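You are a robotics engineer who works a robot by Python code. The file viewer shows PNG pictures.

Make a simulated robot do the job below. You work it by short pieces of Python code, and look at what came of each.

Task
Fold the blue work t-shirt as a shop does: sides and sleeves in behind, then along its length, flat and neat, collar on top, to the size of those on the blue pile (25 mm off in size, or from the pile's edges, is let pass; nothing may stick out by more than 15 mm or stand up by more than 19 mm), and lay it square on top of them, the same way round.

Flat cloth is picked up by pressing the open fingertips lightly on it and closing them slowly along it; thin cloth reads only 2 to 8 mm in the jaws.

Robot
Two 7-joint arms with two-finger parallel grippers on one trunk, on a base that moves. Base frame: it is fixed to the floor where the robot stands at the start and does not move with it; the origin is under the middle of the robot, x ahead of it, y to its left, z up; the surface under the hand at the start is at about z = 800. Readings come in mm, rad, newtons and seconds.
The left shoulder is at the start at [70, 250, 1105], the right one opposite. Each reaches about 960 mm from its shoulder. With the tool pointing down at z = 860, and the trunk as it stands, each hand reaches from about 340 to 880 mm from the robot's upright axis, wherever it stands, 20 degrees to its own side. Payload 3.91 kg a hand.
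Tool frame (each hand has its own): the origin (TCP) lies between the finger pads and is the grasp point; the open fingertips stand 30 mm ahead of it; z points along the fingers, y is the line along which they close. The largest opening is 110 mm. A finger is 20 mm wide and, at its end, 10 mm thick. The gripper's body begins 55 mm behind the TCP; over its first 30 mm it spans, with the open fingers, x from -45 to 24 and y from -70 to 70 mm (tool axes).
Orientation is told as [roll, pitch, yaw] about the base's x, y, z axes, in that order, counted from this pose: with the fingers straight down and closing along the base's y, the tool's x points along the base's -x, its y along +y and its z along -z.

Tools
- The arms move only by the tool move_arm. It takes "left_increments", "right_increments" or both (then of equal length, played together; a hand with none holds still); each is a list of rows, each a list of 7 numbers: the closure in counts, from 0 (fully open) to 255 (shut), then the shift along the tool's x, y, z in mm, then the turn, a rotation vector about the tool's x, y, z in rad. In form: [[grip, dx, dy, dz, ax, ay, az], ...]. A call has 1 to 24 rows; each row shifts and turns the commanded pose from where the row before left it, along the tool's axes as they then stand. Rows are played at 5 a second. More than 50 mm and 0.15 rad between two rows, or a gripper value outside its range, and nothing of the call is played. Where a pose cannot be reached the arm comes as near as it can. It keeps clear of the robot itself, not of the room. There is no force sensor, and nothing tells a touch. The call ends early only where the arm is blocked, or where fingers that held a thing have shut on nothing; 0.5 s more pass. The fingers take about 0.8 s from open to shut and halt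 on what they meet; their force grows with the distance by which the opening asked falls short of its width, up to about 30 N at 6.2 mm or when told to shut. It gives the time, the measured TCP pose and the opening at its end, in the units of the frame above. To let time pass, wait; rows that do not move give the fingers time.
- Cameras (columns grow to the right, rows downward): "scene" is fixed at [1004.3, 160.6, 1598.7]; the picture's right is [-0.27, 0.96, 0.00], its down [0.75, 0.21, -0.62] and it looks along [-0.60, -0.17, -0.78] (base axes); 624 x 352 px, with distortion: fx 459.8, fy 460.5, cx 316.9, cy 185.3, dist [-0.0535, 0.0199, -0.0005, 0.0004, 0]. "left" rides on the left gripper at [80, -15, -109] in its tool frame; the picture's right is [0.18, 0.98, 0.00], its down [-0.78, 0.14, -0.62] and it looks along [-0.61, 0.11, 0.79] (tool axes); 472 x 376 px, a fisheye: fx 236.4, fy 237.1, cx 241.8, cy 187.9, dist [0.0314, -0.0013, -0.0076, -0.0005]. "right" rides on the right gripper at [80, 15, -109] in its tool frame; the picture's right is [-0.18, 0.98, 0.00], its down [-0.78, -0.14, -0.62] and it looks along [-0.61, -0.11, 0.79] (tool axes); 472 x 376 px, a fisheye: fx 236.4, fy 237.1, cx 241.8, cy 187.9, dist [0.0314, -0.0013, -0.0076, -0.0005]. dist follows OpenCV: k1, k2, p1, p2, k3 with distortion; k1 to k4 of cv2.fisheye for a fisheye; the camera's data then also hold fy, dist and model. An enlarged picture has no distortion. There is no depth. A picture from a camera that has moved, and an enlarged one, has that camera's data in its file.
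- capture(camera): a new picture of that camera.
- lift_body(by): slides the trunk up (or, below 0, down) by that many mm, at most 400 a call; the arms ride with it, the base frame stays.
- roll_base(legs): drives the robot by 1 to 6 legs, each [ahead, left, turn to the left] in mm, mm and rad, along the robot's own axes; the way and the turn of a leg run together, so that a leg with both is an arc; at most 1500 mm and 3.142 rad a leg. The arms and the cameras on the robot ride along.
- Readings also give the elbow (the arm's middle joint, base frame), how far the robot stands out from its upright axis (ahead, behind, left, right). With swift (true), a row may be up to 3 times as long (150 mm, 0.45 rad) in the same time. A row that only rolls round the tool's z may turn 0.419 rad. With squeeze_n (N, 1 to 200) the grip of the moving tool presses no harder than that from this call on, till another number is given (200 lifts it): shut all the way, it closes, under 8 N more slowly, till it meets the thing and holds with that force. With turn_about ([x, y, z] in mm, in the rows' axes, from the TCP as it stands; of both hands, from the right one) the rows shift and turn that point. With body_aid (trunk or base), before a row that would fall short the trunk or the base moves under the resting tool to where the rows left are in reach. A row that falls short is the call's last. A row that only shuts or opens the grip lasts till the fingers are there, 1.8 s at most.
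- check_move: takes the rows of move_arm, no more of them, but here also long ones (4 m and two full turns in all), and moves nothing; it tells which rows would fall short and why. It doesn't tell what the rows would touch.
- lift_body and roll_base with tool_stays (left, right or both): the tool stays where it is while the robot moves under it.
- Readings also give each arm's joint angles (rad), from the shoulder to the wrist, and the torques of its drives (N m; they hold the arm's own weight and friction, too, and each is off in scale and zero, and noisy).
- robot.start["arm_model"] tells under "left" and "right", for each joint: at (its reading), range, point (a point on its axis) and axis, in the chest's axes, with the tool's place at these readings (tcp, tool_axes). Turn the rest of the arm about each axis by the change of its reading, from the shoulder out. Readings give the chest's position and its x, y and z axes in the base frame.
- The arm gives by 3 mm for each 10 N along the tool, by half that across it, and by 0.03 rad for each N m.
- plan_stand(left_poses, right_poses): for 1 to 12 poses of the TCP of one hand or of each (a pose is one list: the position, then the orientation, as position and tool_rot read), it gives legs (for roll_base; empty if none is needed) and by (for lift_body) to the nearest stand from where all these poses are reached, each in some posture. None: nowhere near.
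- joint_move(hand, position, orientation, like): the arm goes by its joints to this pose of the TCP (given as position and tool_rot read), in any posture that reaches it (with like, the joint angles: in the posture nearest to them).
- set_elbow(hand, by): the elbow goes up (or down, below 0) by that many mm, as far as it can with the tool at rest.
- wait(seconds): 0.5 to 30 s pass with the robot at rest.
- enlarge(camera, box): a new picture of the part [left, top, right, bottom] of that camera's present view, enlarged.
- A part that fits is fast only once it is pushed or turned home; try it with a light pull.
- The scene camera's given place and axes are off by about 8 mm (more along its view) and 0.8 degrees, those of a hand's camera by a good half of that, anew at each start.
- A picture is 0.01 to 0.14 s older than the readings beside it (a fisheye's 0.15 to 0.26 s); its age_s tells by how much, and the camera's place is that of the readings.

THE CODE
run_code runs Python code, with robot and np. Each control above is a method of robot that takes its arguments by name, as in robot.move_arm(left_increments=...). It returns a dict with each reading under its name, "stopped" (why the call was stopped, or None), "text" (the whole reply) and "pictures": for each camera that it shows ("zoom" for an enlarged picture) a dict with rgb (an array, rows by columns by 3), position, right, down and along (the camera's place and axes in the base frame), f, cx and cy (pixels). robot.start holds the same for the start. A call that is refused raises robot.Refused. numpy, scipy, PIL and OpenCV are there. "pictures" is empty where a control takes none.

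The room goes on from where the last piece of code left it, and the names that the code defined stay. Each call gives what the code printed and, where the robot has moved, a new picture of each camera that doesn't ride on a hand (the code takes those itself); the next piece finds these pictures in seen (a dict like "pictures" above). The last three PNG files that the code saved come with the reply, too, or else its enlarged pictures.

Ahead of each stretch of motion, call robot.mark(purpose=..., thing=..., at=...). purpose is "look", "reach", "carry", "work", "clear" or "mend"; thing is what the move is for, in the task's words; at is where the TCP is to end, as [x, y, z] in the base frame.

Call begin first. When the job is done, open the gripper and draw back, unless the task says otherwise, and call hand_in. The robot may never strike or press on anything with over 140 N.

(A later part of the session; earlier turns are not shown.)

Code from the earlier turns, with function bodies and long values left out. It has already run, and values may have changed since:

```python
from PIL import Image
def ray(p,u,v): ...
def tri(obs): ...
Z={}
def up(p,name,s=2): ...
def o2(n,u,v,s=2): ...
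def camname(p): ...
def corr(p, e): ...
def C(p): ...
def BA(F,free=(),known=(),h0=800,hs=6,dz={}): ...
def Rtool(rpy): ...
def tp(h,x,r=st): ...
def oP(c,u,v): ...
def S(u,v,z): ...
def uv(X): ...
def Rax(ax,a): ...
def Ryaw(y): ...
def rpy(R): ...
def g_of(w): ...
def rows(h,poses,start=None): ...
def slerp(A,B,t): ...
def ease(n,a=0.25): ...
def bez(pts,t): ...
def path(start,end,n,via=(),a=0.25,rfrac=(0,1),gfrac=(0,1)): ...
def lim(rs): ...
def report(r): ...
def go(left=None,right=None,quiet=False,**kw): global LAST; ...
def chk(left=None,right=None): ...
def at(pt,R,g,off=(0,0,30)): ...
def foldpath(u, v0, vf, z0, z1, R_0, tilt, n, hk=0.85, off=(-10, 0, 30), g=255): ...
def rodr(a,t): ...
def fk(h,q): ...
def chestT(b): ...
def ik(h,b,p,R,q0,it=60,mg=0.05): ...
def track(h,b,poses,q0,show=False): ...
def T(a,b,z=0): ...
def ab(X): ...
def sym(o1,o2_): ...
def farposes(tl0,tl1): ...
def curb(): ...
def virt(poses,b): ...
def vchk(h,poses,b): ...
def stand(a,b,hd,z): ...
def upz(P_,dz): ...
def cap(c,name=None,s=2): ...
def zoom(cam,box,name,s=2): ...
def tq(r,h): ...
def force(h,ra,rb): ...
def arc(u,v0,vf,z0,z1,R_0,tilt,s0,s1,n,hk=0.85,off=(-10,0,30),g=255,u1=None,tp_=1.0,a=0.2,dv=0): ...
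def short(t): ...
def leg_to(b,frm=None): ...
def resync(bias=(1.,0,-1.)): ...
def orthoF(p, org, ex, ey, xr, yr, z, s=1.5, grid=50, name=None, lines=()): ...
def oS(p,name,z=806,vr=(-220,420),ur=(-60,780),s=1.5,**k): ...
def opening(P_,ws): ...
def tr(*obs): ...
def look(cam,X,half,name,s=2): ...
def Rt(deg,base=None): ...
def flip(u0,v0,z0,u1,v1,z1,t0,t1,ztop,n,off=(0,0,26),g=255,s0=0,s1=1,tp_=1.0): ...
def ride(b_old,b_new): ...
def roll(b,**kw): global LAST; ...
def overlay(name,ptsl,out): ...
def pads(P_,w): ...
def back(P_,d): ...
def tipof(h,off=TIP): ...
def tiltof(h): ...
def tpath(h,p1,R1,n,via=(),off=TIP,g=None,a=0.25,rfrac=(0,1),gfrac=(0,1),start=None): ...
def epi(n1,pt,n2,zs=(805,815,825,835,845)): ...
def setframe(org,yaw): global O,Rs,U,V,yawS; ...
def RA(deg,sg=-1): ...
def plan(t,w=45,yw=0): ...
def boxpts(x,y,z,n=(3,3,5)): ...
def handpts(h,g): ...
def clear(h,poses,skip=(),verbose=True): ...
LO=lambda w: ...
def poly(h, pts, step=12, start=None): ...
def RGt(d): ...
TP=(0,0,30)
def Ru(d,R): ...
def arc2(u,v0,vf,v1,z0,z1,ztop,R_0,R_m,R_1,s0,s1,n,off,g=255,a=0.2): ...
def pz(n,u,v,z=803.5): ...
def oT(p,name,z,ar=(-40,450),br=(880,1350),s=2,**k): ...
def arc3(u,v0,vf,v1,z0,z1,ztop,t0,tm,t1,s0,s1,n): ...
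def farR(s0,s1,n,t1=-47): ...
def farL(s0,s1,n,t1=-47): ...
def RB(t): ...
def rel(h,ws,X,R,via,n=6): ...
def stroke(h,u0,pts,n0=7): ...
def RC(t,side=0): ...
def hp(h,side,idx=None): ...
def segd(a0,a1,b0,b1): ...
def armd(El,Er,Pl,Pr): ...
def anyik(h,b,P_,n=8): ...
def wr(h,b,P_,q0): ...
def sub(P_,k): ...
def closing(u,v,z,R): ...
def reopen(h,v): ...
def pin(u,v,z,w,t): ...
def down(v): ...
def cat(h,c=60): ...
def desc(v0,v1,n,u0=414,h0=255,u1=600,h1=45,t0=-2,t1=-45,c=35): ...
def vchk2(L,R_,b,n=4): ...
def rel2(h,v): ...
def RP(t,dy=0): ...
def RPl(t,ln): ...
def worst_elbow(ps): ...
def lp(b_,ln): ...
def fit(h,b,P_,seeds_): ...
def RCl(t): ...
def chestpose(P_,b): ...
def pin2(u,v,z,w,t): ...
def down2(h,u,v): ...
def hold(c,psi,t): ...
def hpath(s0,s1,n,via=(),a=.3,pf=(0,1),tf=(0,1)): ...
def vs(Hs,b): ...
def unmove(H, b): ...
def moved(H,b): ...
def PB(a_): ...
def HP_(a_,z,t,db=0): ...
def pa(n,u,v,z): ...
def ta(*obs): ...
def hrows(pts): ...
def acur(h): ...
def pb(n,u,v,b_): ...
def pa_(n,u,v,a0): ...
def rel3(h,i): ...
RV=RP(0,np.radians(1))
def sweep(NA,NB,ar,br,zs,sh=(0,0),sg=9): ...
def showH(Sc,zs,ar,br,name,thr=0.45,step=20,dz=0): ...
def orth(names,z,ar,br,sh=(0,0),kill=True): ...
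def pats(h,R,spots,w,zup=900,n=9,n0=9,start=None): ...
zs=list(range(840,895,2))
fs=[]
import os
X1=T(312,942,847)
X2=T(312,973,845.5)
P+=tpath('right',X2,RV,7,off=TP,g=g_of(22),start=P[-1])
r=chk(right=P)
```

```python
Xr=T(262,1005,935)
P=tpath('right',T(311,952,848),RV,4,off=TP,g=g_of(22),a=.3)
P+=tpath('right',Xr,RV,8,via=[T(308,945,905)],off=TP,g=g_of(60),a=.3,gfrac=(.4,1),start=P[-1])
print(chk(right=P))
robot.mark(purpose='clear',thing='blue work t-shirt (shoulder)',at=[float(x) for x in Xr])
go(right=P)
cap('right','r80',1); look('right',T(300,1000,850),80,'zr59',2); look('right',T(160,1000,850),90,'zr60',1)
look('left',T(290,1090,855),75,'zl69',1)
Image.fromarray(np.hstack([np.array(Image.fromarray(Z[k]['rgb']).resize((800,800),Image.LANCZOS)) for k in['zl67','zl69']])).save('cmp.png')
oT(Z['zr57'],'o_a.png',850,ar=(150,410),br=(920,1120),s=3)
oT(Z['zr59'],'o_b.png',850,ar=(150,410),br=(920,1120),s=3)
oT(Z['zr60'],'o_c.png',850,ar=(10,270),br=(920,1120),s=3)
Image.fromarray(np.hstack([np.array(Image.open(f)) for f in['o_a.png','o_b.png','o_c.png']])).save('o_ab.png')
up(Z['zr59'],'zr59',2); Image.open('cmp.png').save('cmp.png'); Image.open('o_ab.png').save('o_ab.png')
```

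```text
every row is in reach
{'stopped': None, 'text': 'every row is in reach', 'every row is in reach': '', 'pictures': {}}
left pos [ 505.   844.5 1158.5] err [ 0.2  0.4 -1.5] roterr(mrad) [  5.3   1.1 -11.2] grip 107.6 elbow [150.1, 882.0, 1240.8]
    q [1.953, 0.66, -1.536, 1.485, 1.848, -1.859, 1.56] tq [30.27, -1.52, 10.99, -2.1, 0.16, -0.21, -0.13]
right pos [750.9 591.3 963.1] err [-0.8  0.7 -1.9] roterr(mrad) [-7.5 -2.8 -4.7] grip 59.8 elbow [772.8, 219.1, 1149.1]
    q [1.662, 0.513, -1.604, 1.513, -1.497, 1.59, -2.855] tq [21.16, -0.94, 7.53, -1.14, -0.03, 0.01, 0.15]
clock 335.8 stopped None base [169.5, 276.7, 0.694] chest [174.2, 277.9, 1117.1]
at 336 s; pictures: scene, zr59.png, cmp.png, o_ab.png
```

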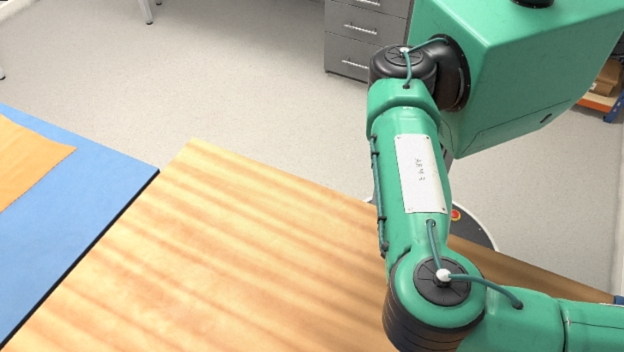

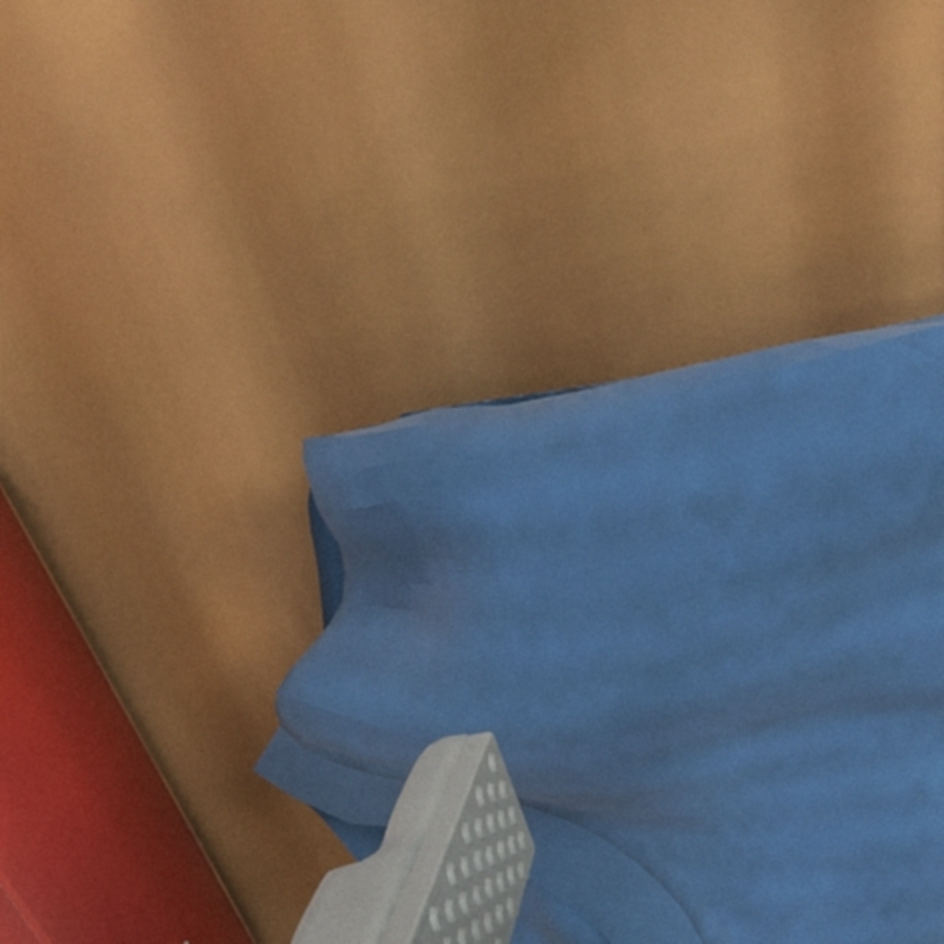

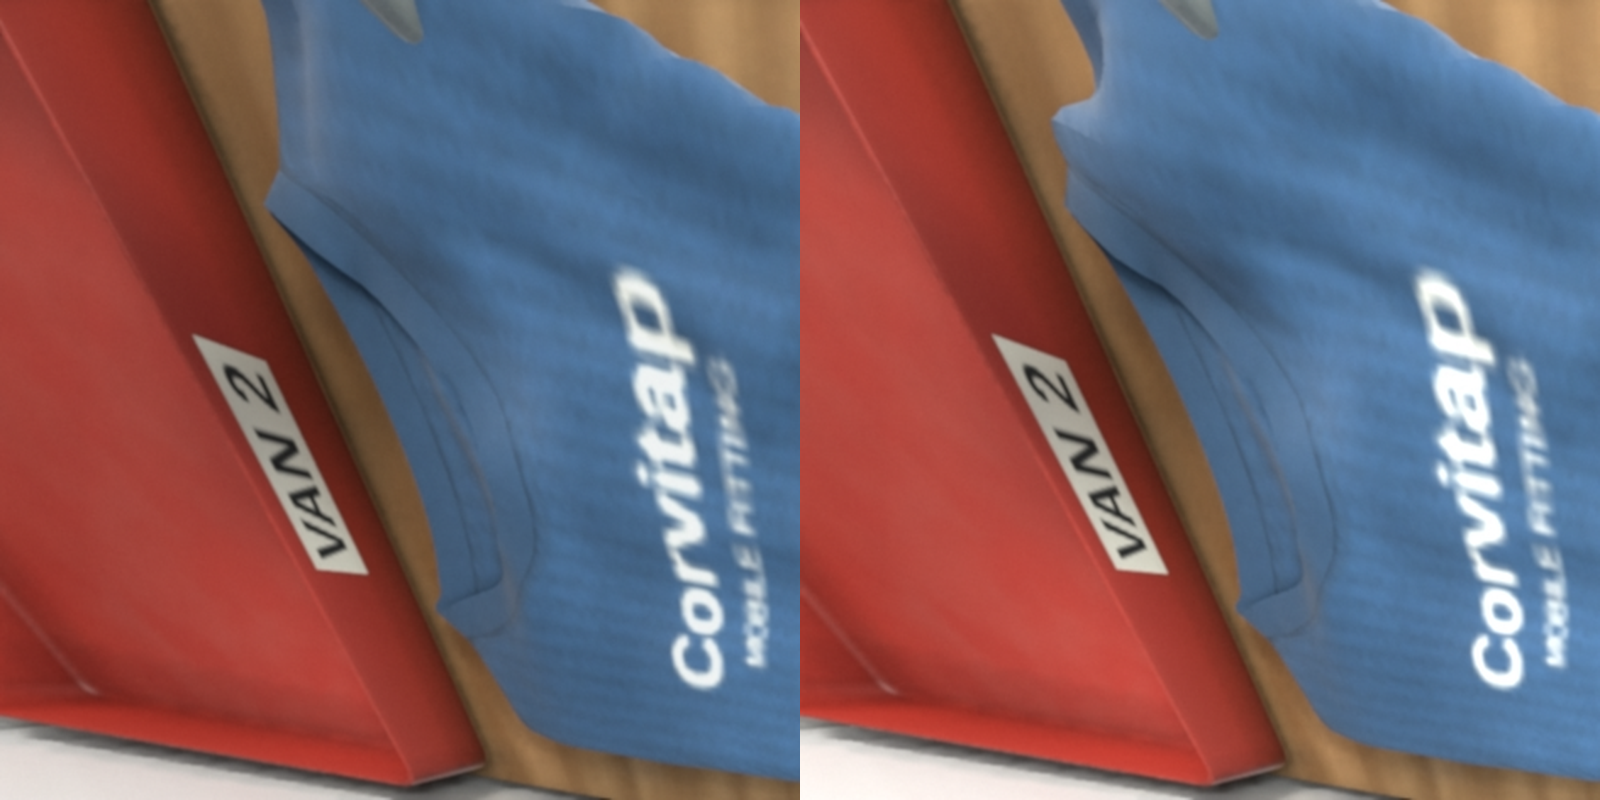

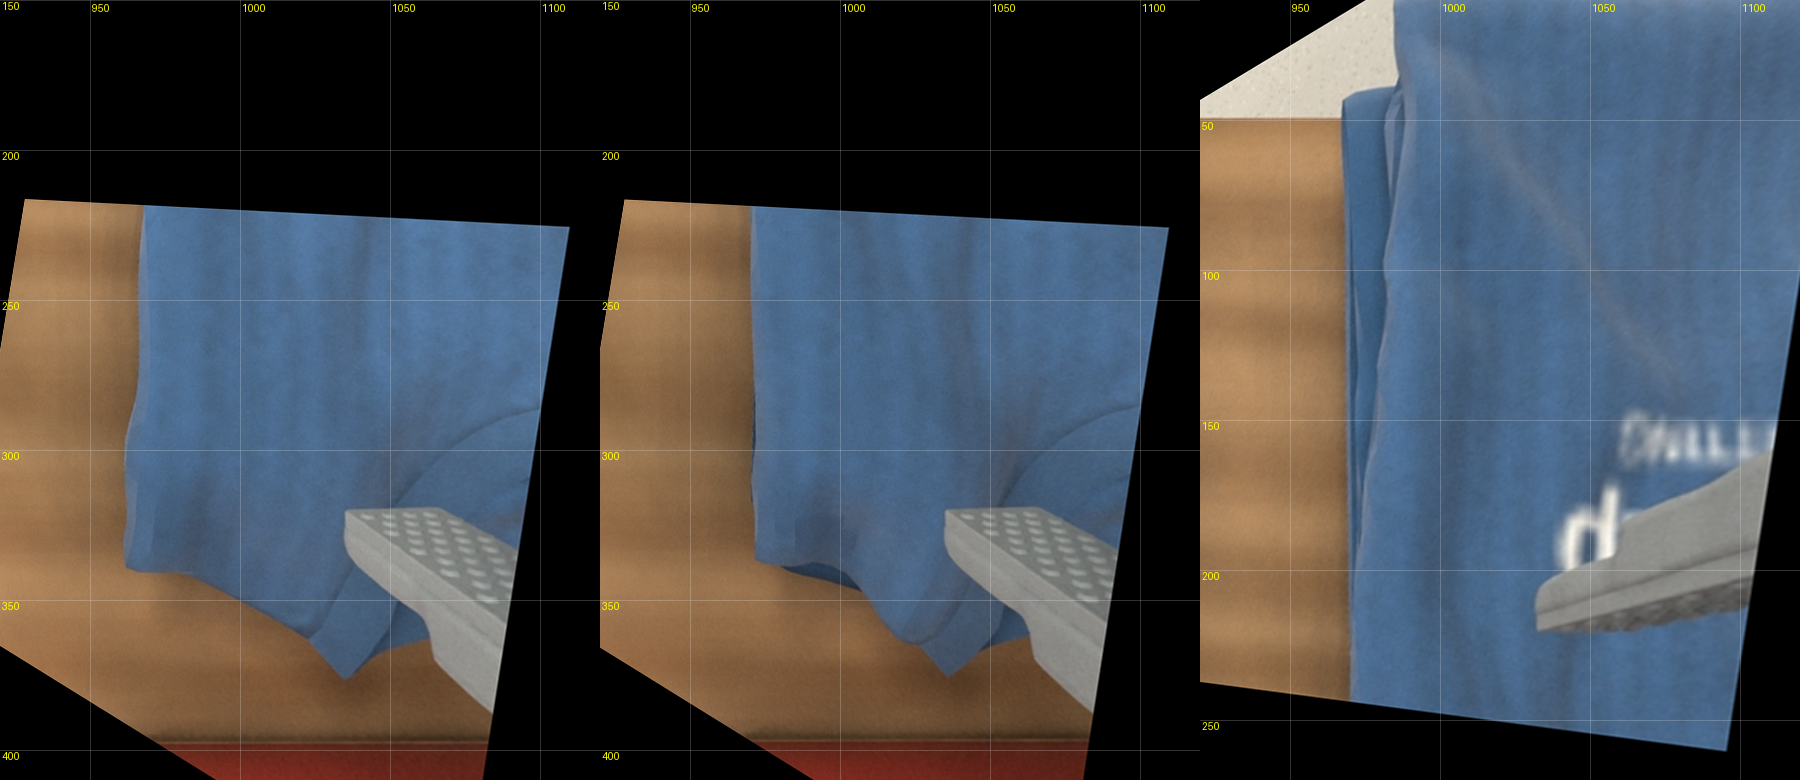

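```python
s=800/472
print('peak',ta(o2('zl69',253,122,s),o2('zr59',277,703,2)))
print('neck tip',ta(o2('zl69',268,207,s),o2('zr59',254,770,2)))
print('neck tip before',ta(o2('zl67',267,205,s),o2('zr57',246,766,2)))
look('left',T(340,1030,855),30,'zl70',2);
```

```text
peak (array([ 359.9, 1019.2,  849.9]), array([3.4, 3.4]))
neck tip (array([ 378.9, 1039.4,  839.1]), array([2.8, 2.8]))
neck tip before (array([ 380.4, 1038.6,  837.8]), array([3., 3.]))
at 336 s; pictures: zl70.png
```

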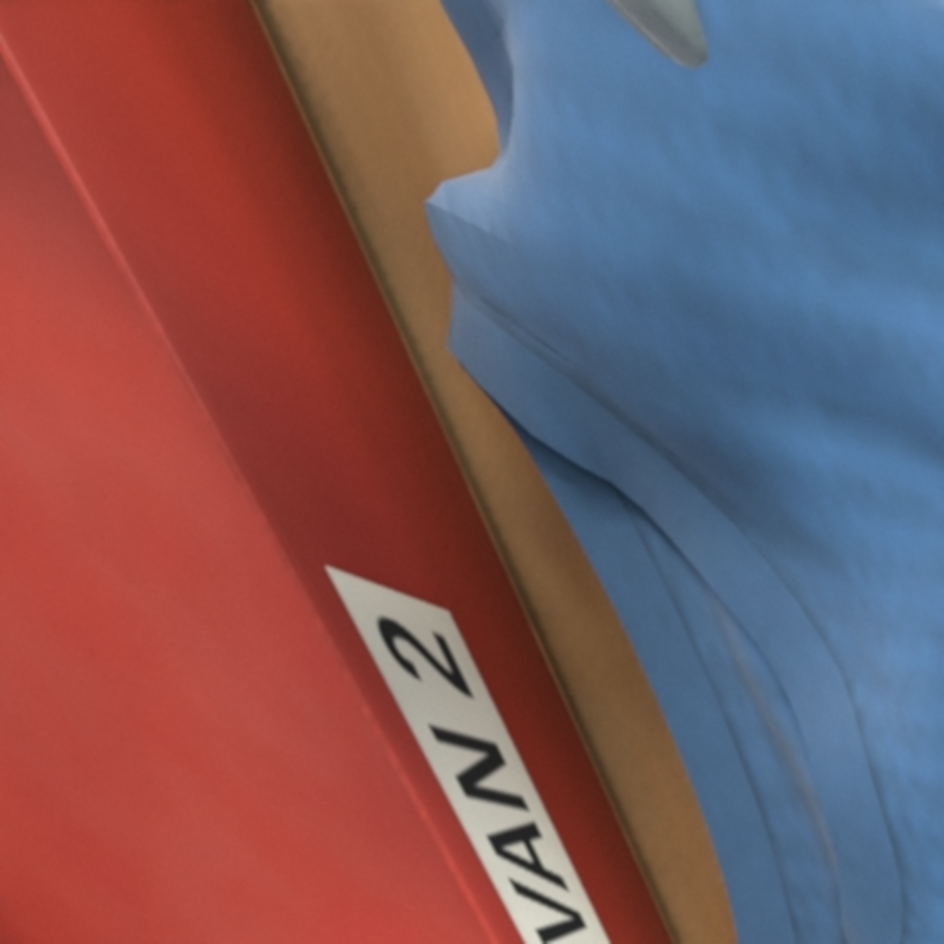

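```python
look('right',T(260,1010,860),110,'zr61',1)
Xr=T(120,992,1025)
P=tpath('right',Xr,RV,8,off=TP,g=0)
print(chk(right=P))
robot.mark(purpose='clear',thing='blue work t-shirt',at=[float(x) for x in Xr])
go(right=P)
cap('right','r81',2); look('right',T(270,1010,860),65,'zr62',1); look('right',T(130,1020,860),85,'zr63',1)
ar=(0,400); br=(940,1160)
Sc=sweep(['zr59','zr60','zr61'],['zr62','zr63'],ar,br,zs,(0,0),8)
up(Z['r81'],'r81',2); up(Z['zr62'],'zr62',2)
HR4,MR4=showH(Sc,zs,ar,br,'H4.png')
```

```text
every row is in reach
{'stopped': None, 'text': 'every row is in reach', 'every row is in reach': '', 'pictures': {}}
left pos [ 504.9  844.8 1158.2] err [ 0.1  0.7 -1.8] roterr(mrad) [  3.9  -0.7 -11.2] grip 107.6 elbow [150.0, 882.0, 1240.2]
    q [1.953, 0.66, -1.536, 1.485, 1.848, -1.859, 1.559] tq [29.71, -2.04, 10.93, -2.44, 0.11, -0.21, -0.14]
right pos [ 609.1  604.4 1052.5] err [-0.5  2.1 -2.5] roterr(mrad) [-4.4 -8.4 -4.7] grip 109.8 elbow [751.0, 264.0, 1203.0]
    q [1.796, 0.382, -1.52, 1.705, -1.354, 1.681, -2.517] tq [18.65, 0.66, 7.28, -2.49, 0.07, -0.05, 0.01]
clock 337.9 stopped None base [169.5, 276.7, 0.694] chest [173.9, 277.9, 1116.8]
at 338 s; pictures: scene, r81.png, zr62.png, H4.png
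```

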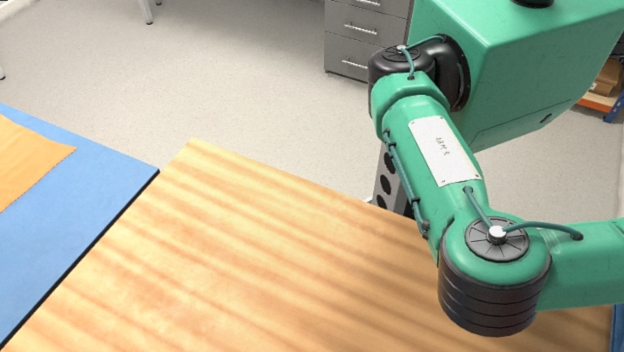

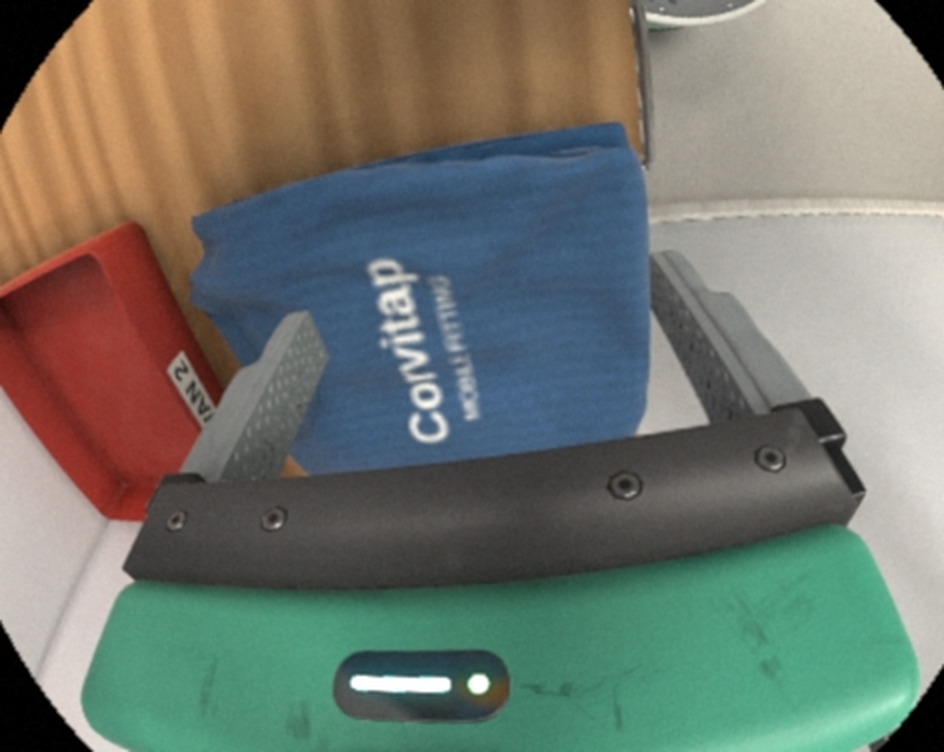

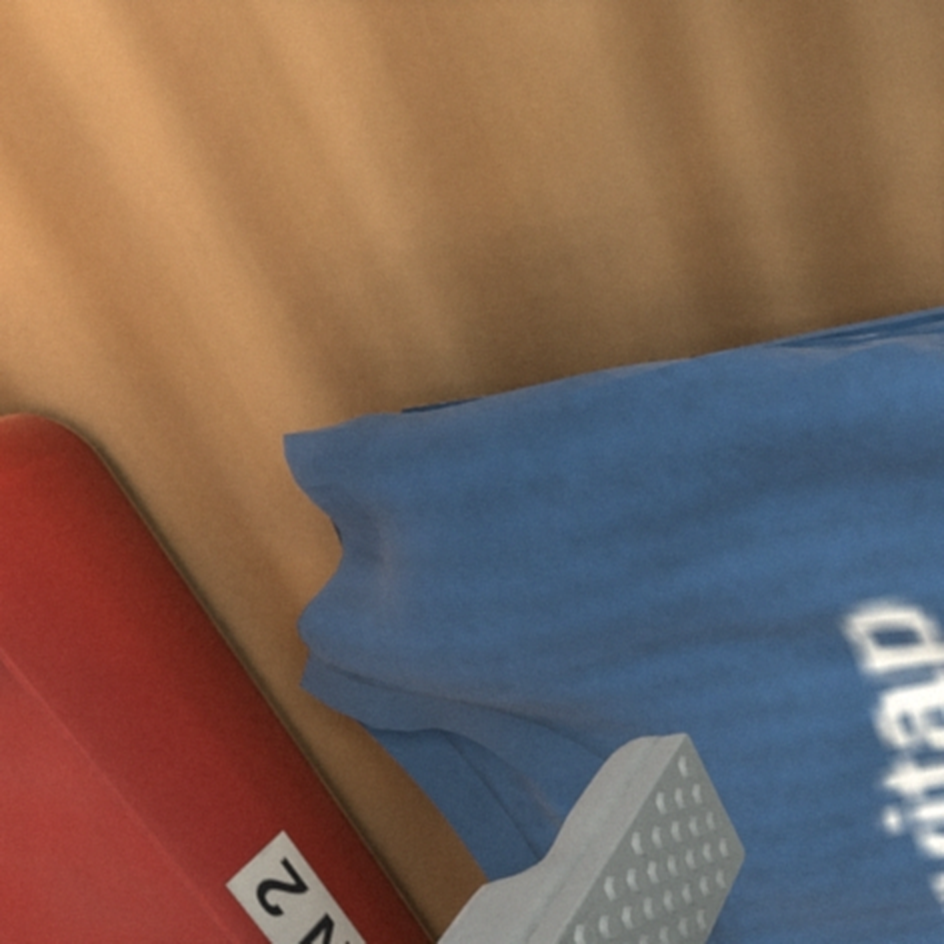

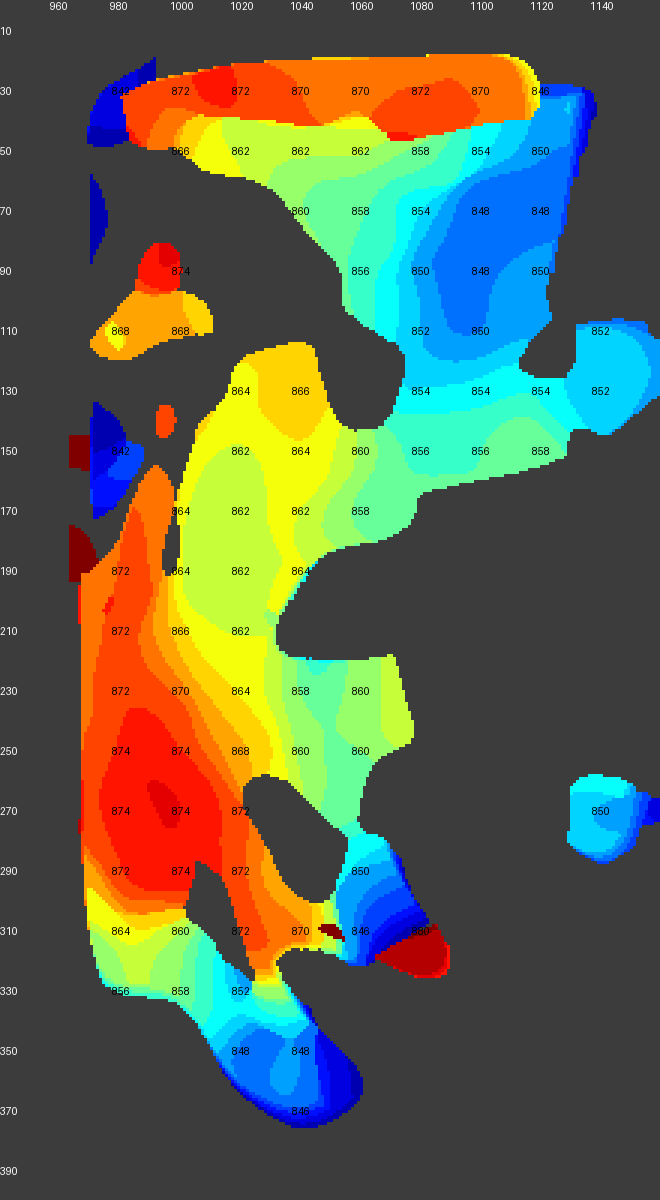

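```python
P=pats('right',RV,[(270,987,849),(280,1012,849)],30,n=8,n0=11)
print(len(P),chk(right=P))
robot.mark(purpose='work',thing='blue work t-shirt (pat flat)',at=[float(x) for x in T(280,1012,849)])
go(right=P)
Xr=T(262,1005,935)
P=tpath('right',Xr,RV,6,via=[T(280,1012,890)],off=TP,g=g_of(70),a=.3,gfrac=(.4,1))
robot.mark(purpose='clear',thing='blue work t-shirt',at=[float(x) for x in T(120,992,1025)])
go(right=P)
cap('right','r82',1); look('right',T(300,1000,850),80,'zr64',2); look('right',T(160,1000,850),90,'zr65',1); look('right',T(260,1010,860),110,'zr66',1)
look('left',T(290,1090,855),75,'zl71',1)
Image.fromarray(np.hstack([np.array(Image.fromarray(Z[k]['rgb']).resize((800,800),Image.LANCZOS)) for k in['zl69','zl71']])).save('cmp.png')
oT(Z['zr59'],'o_a.png',850,ar=(150,410),br=(920,1120),s=3)
oT(Z['zr64'],'o_b.png',850,ar=(150,410),br=(920,1120),s=3)
Image.fromarray(np.hstack([np.array(Image.open(f)) for f in['o_a.png','o_b.png']])).save('o_ab.png')
up(Z['zr64'],'zr64',2); Image.open('cmp.png').save('cmp.png'); Image.open('o_ab.png').save('o_ab.png')
```

```text
every row is in reach
21 {'stopped': None, 'text': 'every row is in reach', 'every row is in reach': '', 'pictures': {}}
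left pos [ 504.4  844.4 1158.6] err [-0.4  0.3 -1.4] roterr(mrad) [  4.9  -0.9 -11.2] grip 107.6 elbow [150.0, 881.9, 1241.0]
    q [1.951, 0.661, -1.536, 1.485, 1.848, -1.857, 1.559] tq [29.59, -2.35, 11.05, -2.59, 0.1, -0.24, -0.19]
right pos [770.5 595.1 880.6] err [-0.2  0.7  1.6] roterr(mrad) [-5.9 -5.1 -2.7] grip 30.1 elbow [773.1, 225.1, 1110.0]
    q [1.552, 0.501, -1.66, 1.445, -1.581, 1.475, -2.911] tq [17.29, -0.87, 4.88, -0.28, -0.06, -0.27, 0.1]
clock 342.4 stopped None base [169.5, 276.7, 0.694] chest [173.5, 277.3, 1118.4]
left pos [ 504.9  844.8 1158.4] err [ 0.1  0.7 -1.6] roterr(mrad) [  4.3   1.3 -11.2] grip 107.6 elbow [150.0, 881.9, 1241.0]
    q [1.951, 0.661, -1.536, 1.487, 1.848, -1.857, 1.56] tq [29.89, -2.07, 11.09, -2.19, 0.16, -0.23, -0.13]
right pos [751.2 591.1 962.6] err [-0.5  0.5 -2.4] roterr(mrad) [-7.2 -0.9 -2.7] grip 69.5 elbow [772.8, 218.9, 1148.0]
    q [1.655, 0.513, -1.599, 1.511, -1.503, 1.593, -2.857] tq [20.58, -0.5, 7.27, -0.54, 0.0, 0.0, -0.02]
clock 344.0 stopped None base [169.5, 276.7, 0.694] chest [174.2, 278.0, 1118.0]
at 344 s; pictures: scene, zr64.png, cmp.png, o_ab.png
```

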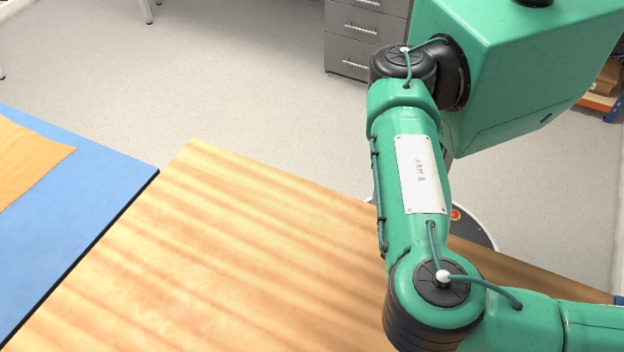

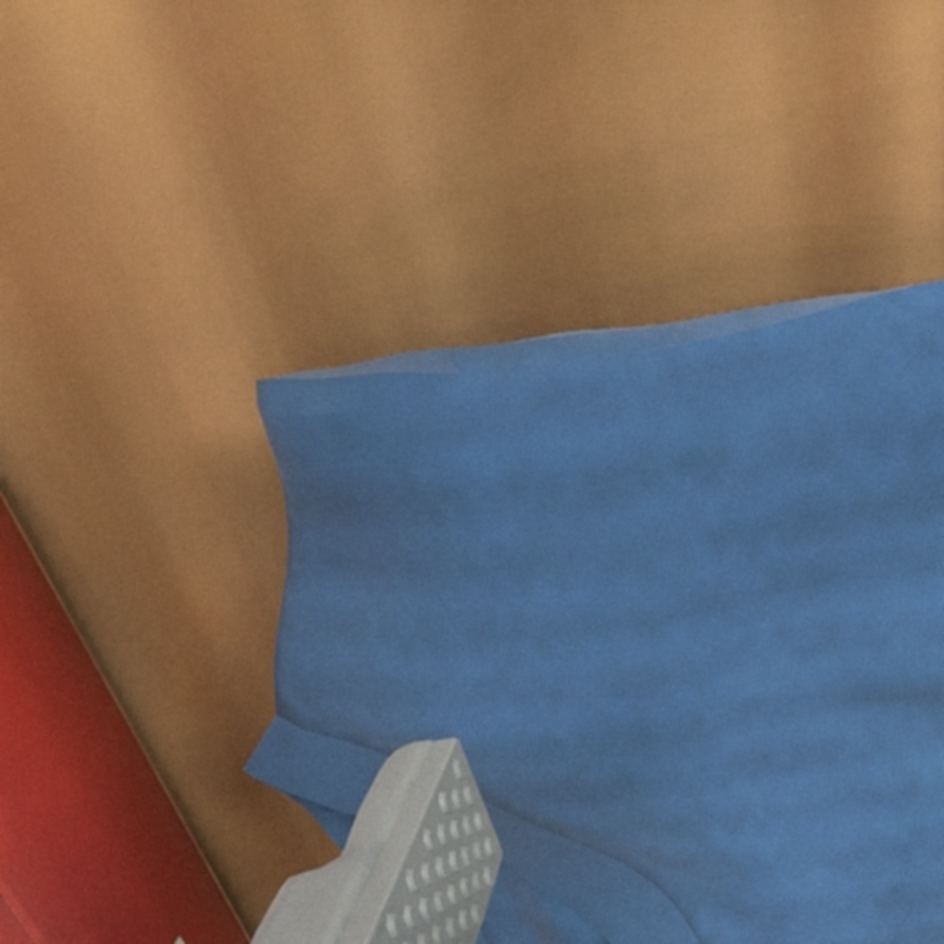

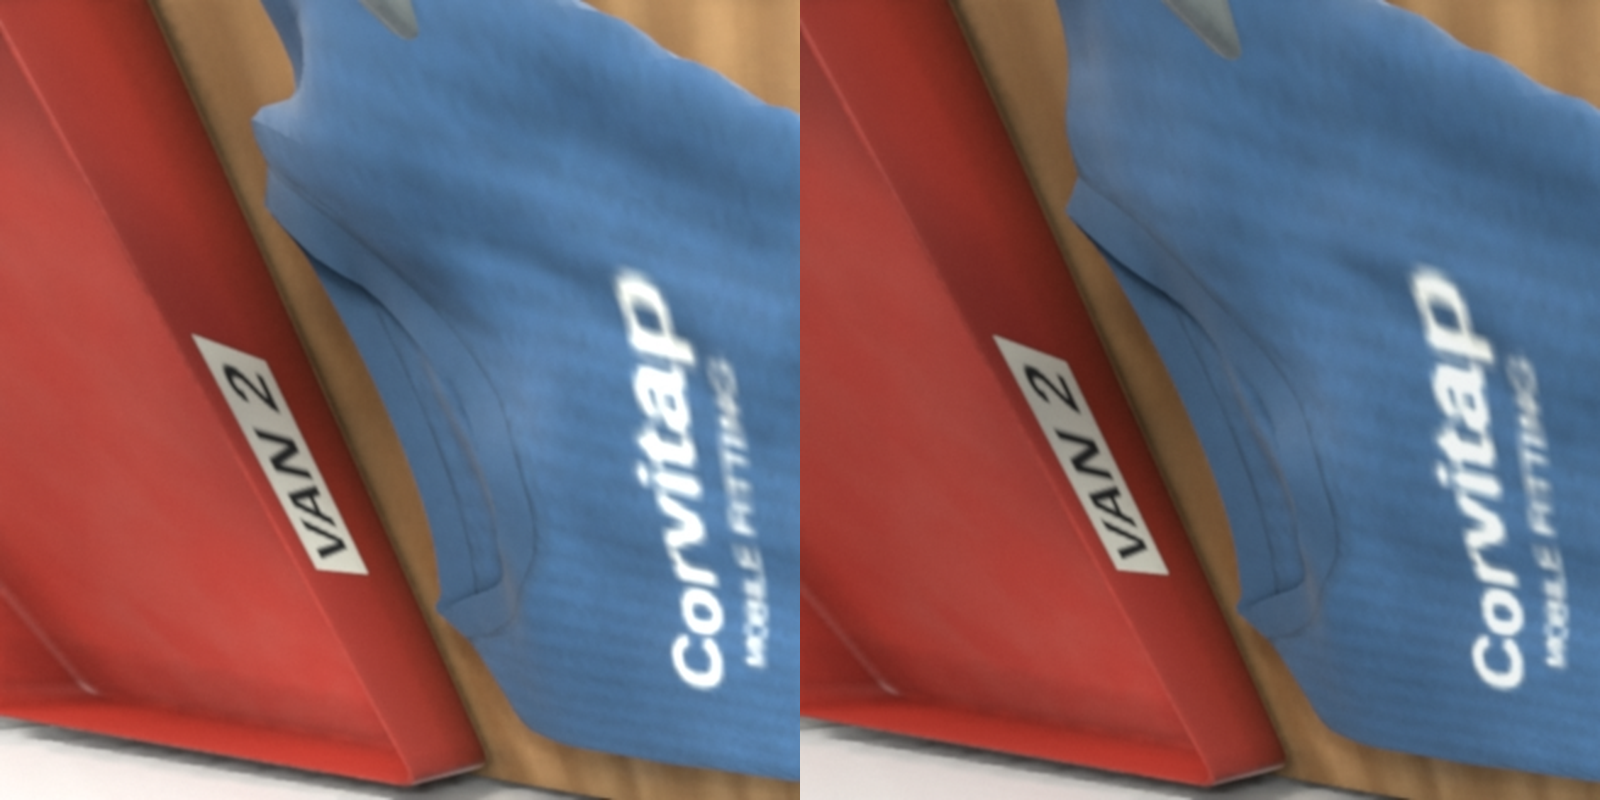

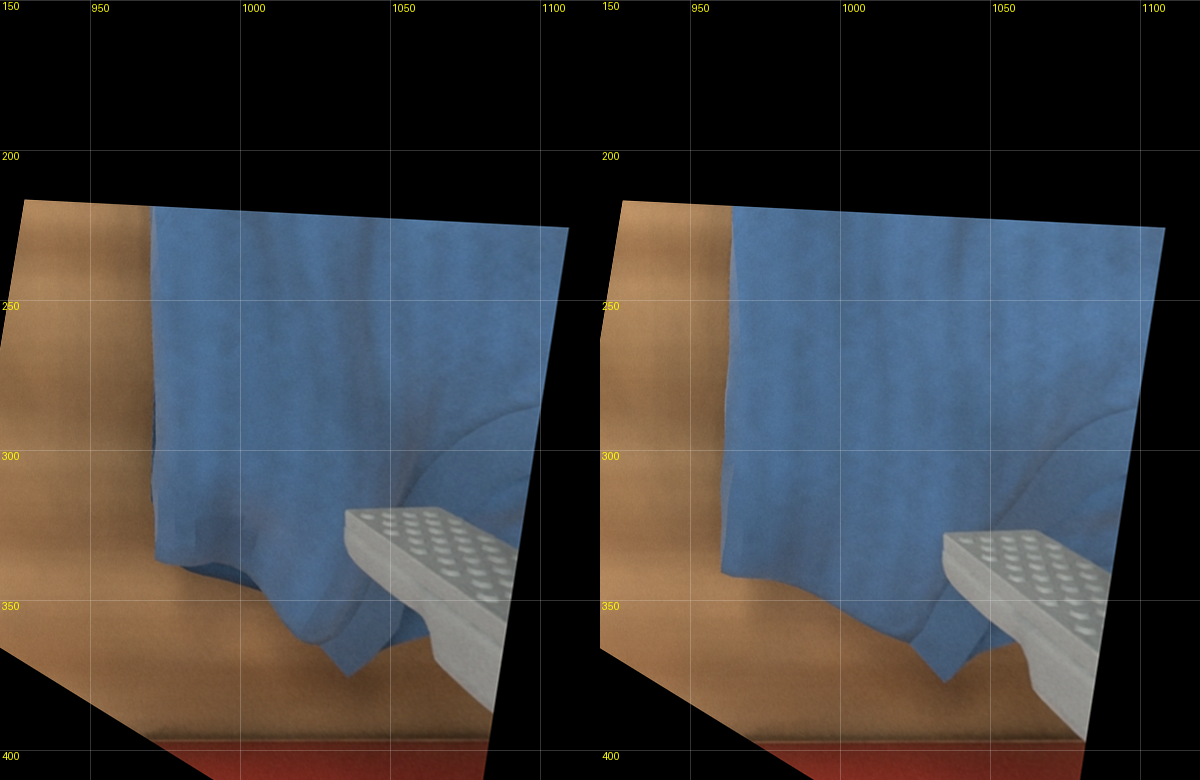

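```python
X1=T(305,942,847); X2=T(305,971,845.5)
P=tpath('right',X1,RV,8,via=[T(300,938,925)],off=TP,g=g_of(32),a=.3)
P+=tpath('right',X2,RV,7,off=TP,g=g_of(32),start=P[-1]); P.append(P[-1])
r=chk(right=P)
assert 'every row is in reach' in r['text']
robot.mark(purpose='mend',thing='blue work t-shirt (square the shoulder in)',at=[float(x) for x in X2])
go(right=P)
Xr=T(262,1005,935)
P=tpath('right',T(304,952,848),RV,4,off=TP,g=g_of(32),a=.3)
P+=tpath('right',Xr,RV,8,via=[T(302,945,905)],off=TP,g=g_of(70),a=.3,gfrac=(.4,1),start=P[-1])
robot.mark(purpose='clear',thing='blue work t-shirt',at=[float(x) for x in Xr])
go(right=P)
cap('right','r83',1); look('right',T(300,1000,850),80,'zr67',2); look('right',T(160,1000,850),90,'zr68',1); look('right',T(260,1010,860),110,'zr69',1)
look('left',T(290,1090,855),75,'zl72',1)
Image.fromarray(np.hstack([np.array(Image.fromarray(Z[k]['rgb']).resize((800,800),Image.LANCZOS)) for k in['zl69','zl72']])).save('cmp.png')
oT(Z['zr59'],'o_a.png',850,ar=(150,410),br=(920,1120),s=3)
oT(Z['zr69'],'o_b.png',850,ar=(150,410),br=(920,1120),s=3)
Image.fromarray(np.hstack([np.array(Image.open(f)) for f in['o_a.png','o_b.png']])).save('o_ab.png')
up(Z['zr67'],'zr67',2); Image.open('cmp.png').save('cmp.png'); Image.open('o_ab.png').save('o_ab.png')
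```

```text
every row is in reach
left pos [ 505.   844.5 1158.5] err [ 0.2  0.4 -1.5] roterr(mrad) [  5.3   1.1 -11.2] grip 107.6 elbow [149.9, 882.0, 1239.8]
    q [1.955, 0.66, -1.534, 1.484, 1.85, -1.861, 1.559] tq [30.01, -1.8, 10.95, -2.42, 0.12, -0.26, -0.14]
right pos [787.9 549.9 873.2] err [-0.3  0.2 -2.3] roterr(mrad) [-4.3 -1.4 -0.7] grip 31.7 elbow [782.0, 179.0, 1106.0]
    q [1.545, 0.618, -1.66, 1.538, -1.593, 1.466, -2.936] tq [19.9, -0.3, 6.99, 0.58, -0.08, -0.07, 0.1]
clock 347.7 stopped None base [169.5, 276.7, 0.694] chest [174.4, 277.7, 1116.3]
left pos [ 505.   844.6 1158.4] err [ 0.2  0.5 -1.6] roterr(mrad) [  5.3   1.1 -11.2] grip 107.6 elbow [149.9, 882.2, 1239.2]
    q [1.955, 0.66, -1.534, 1.484, 1.85, -1.862, 1.559] tq [30.19, -1.53, 10.85, -2.4, 0.18, -0.24, -0.15]
right pos [751.6 591.1 962.9] err [-0.1  0.5 -2.1] roterr(mrad) [-3.1 -6.6 -0.7] grip 70.2 elbow [773.1, 219.0, 1150.0]
    q [1.669, 0.515, -1.611, 1.515, -1.496, 1.585, -2.859] tq [20.5, -1.1, 7.67, -0.92, 0.02, -0.07, 0.08]
clock 350.5 stopped None base [169.5, 276.7, 0.694] chest [174.4, 277.8, 1115.2]
at 350 s; pictures: scene, zr67.png, cmp.png, o_ab.png
```

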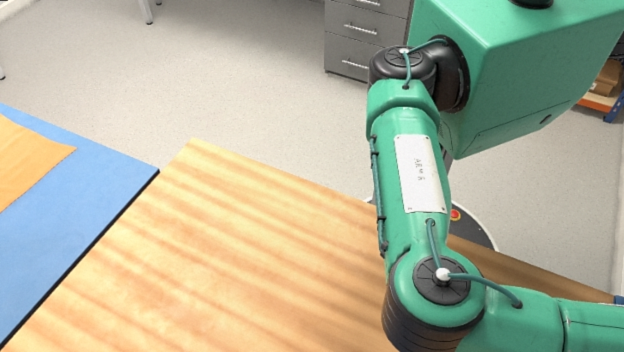

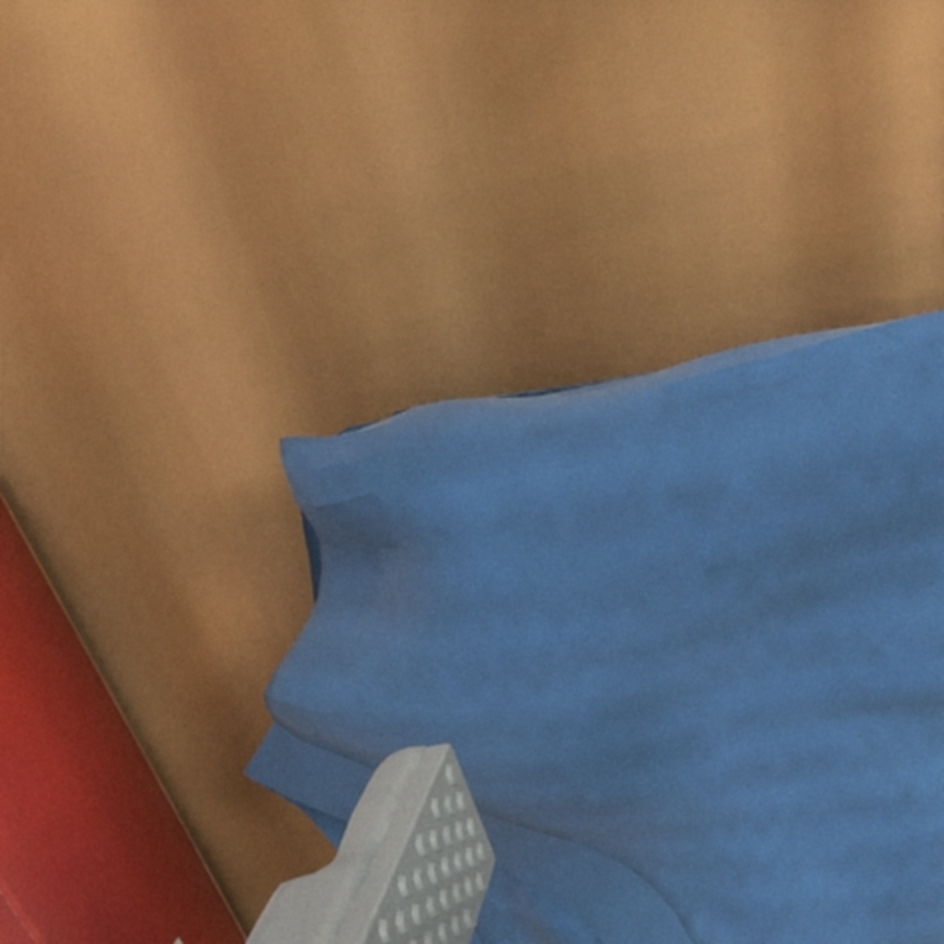

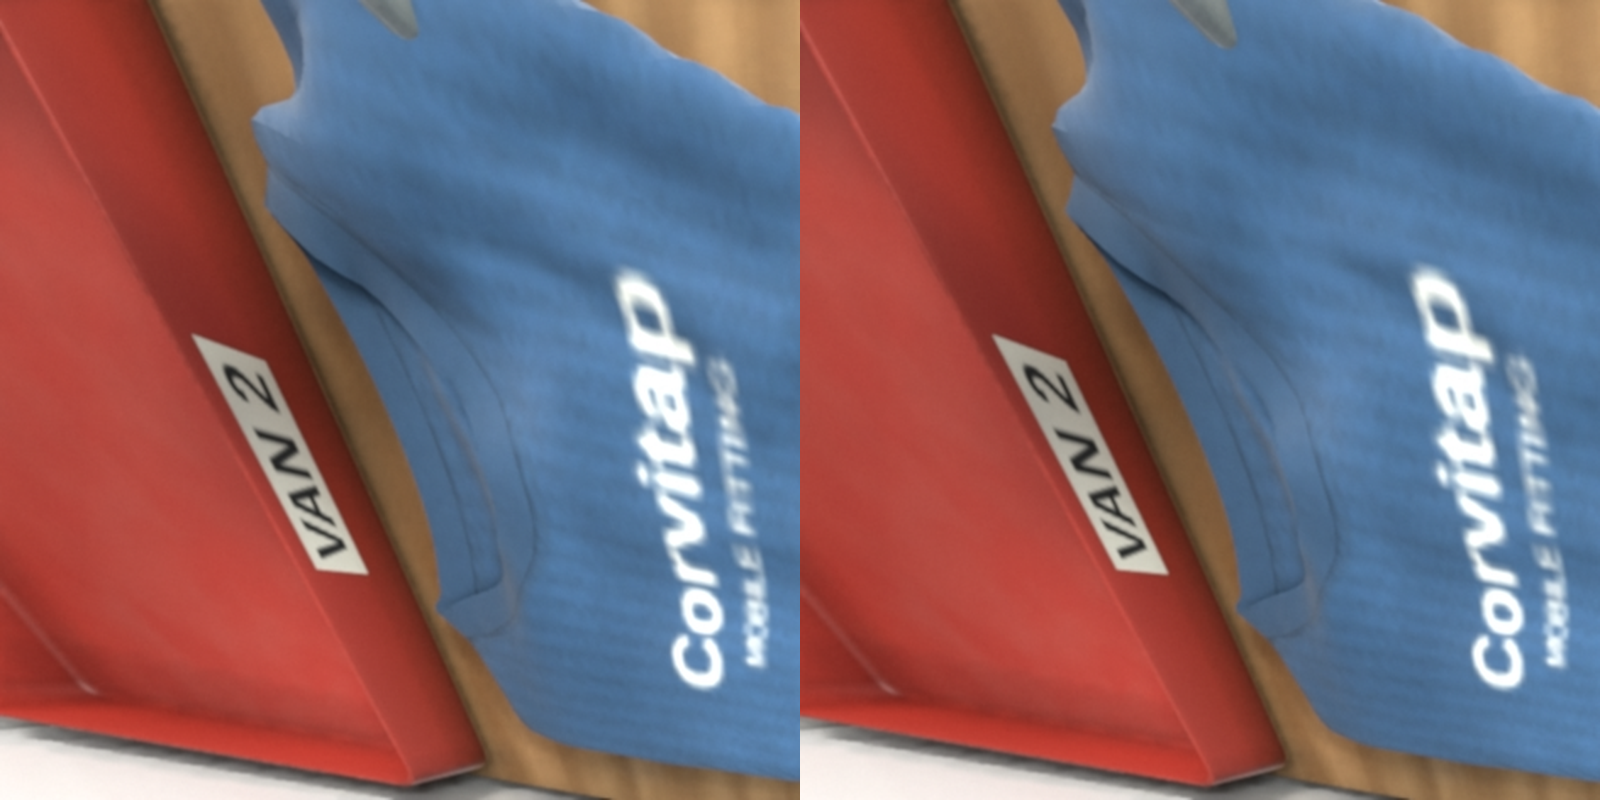

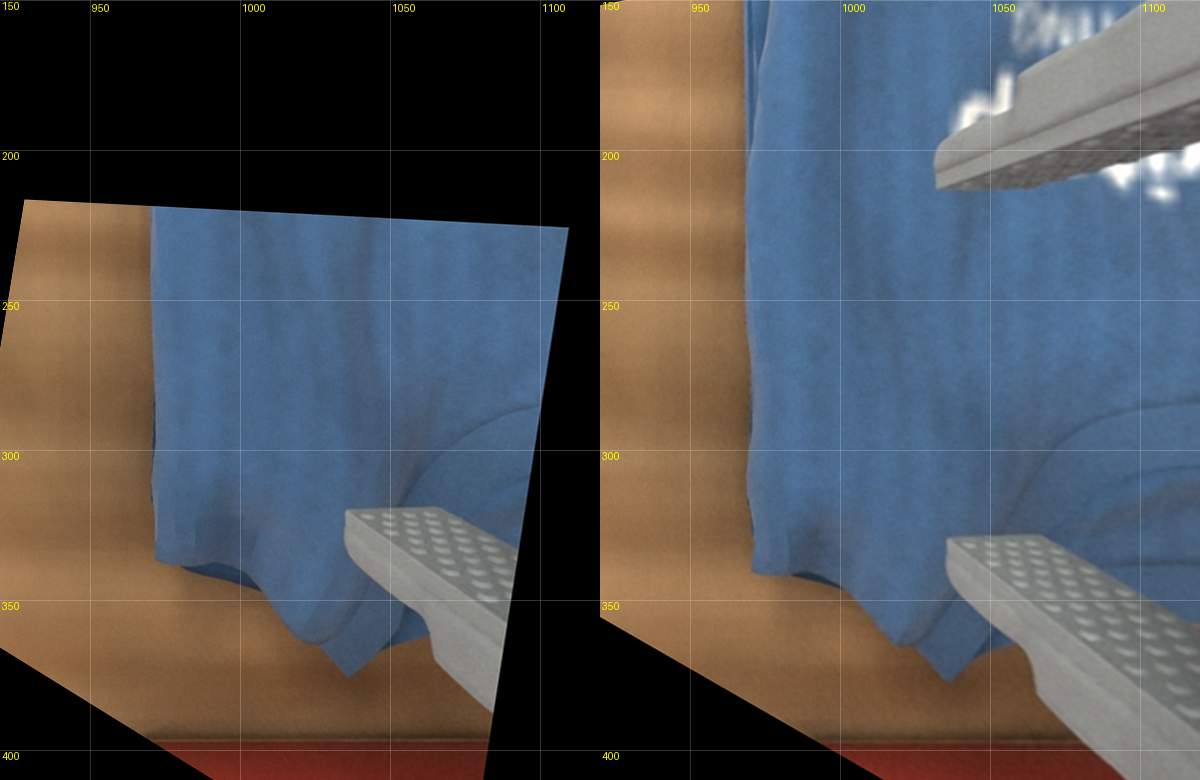

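```python
Xr=T(110,985,1040)
P=tpath('right',Xr,RV,8,off=TP,g=0)
assert 'every row is in reach' in chk(right=P)['text']
robot.mark(purpose='clear',thing='blue work t-shirt',at=[float(x) for x in Xr])
go(right=P)
cap('right','r84',1); look('right',T(270,1010,860),65,'zr70',1); look('right',T(130,1020,860),85,'zr71',1)
ar=(0,400); br=(940,1160)
Sc=sweep(['zr67','zr68','zr69'],['zr70','zr71'],ar,br,zs,(0,0),8)
r=robot.wait(seconds=3)
look('right',T(270,1010,860),65,'zr72',1); look('right',T(190,1090,860),135,'zr73',2)
Image.fromarray(np.hstack([np.array(Image.fromarray(Z[k]['rgb']).resize((800,800),Image.LANCZOS)) for k in['zr70','zr72']])).save('cmp.png')
up(Z['zr73'],'zr73',2)
HR5,MR5=showH(Sc,zs,ar,br,'H5.png')
```

```text
every row is in reach
left pos [ 504.8  845.  1158.3] err [-0.   0.9 -1.7] roterr(mrad) [  3.9  -0.7 -11.2] grip 107.6 elbow [149.2, 883.0, 1243.0]
    q [1.946, 0.663, -1.536, 1.492, 1.845, -1.852, 1.562] tq [30.31, -1.78, 11.08, -2.11, 0.15, -0.23, -0.1]
right pos [ 597.3  598.1 1067.2] err [-1.3  0.9 -2.8] roterr(mrad) [-3.7 -4.5 -0.7] grip 110.0 elbow [751.0, 263.1, 1211.0]
    q [1.803, 0.382, -1.499, 1.733, -1.337, 1.695, -2.487] tq [18.01, 0.15, 7.42, -2.69, 0.05, -0.01, 0.07]
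clock 352.7 stopped None base [169.5, 276.7, 0.694] chest [173.9, 277.9, 1122.0]
at 356 s; pictures: scene, cmp.png, zr73.png, H5.png
```

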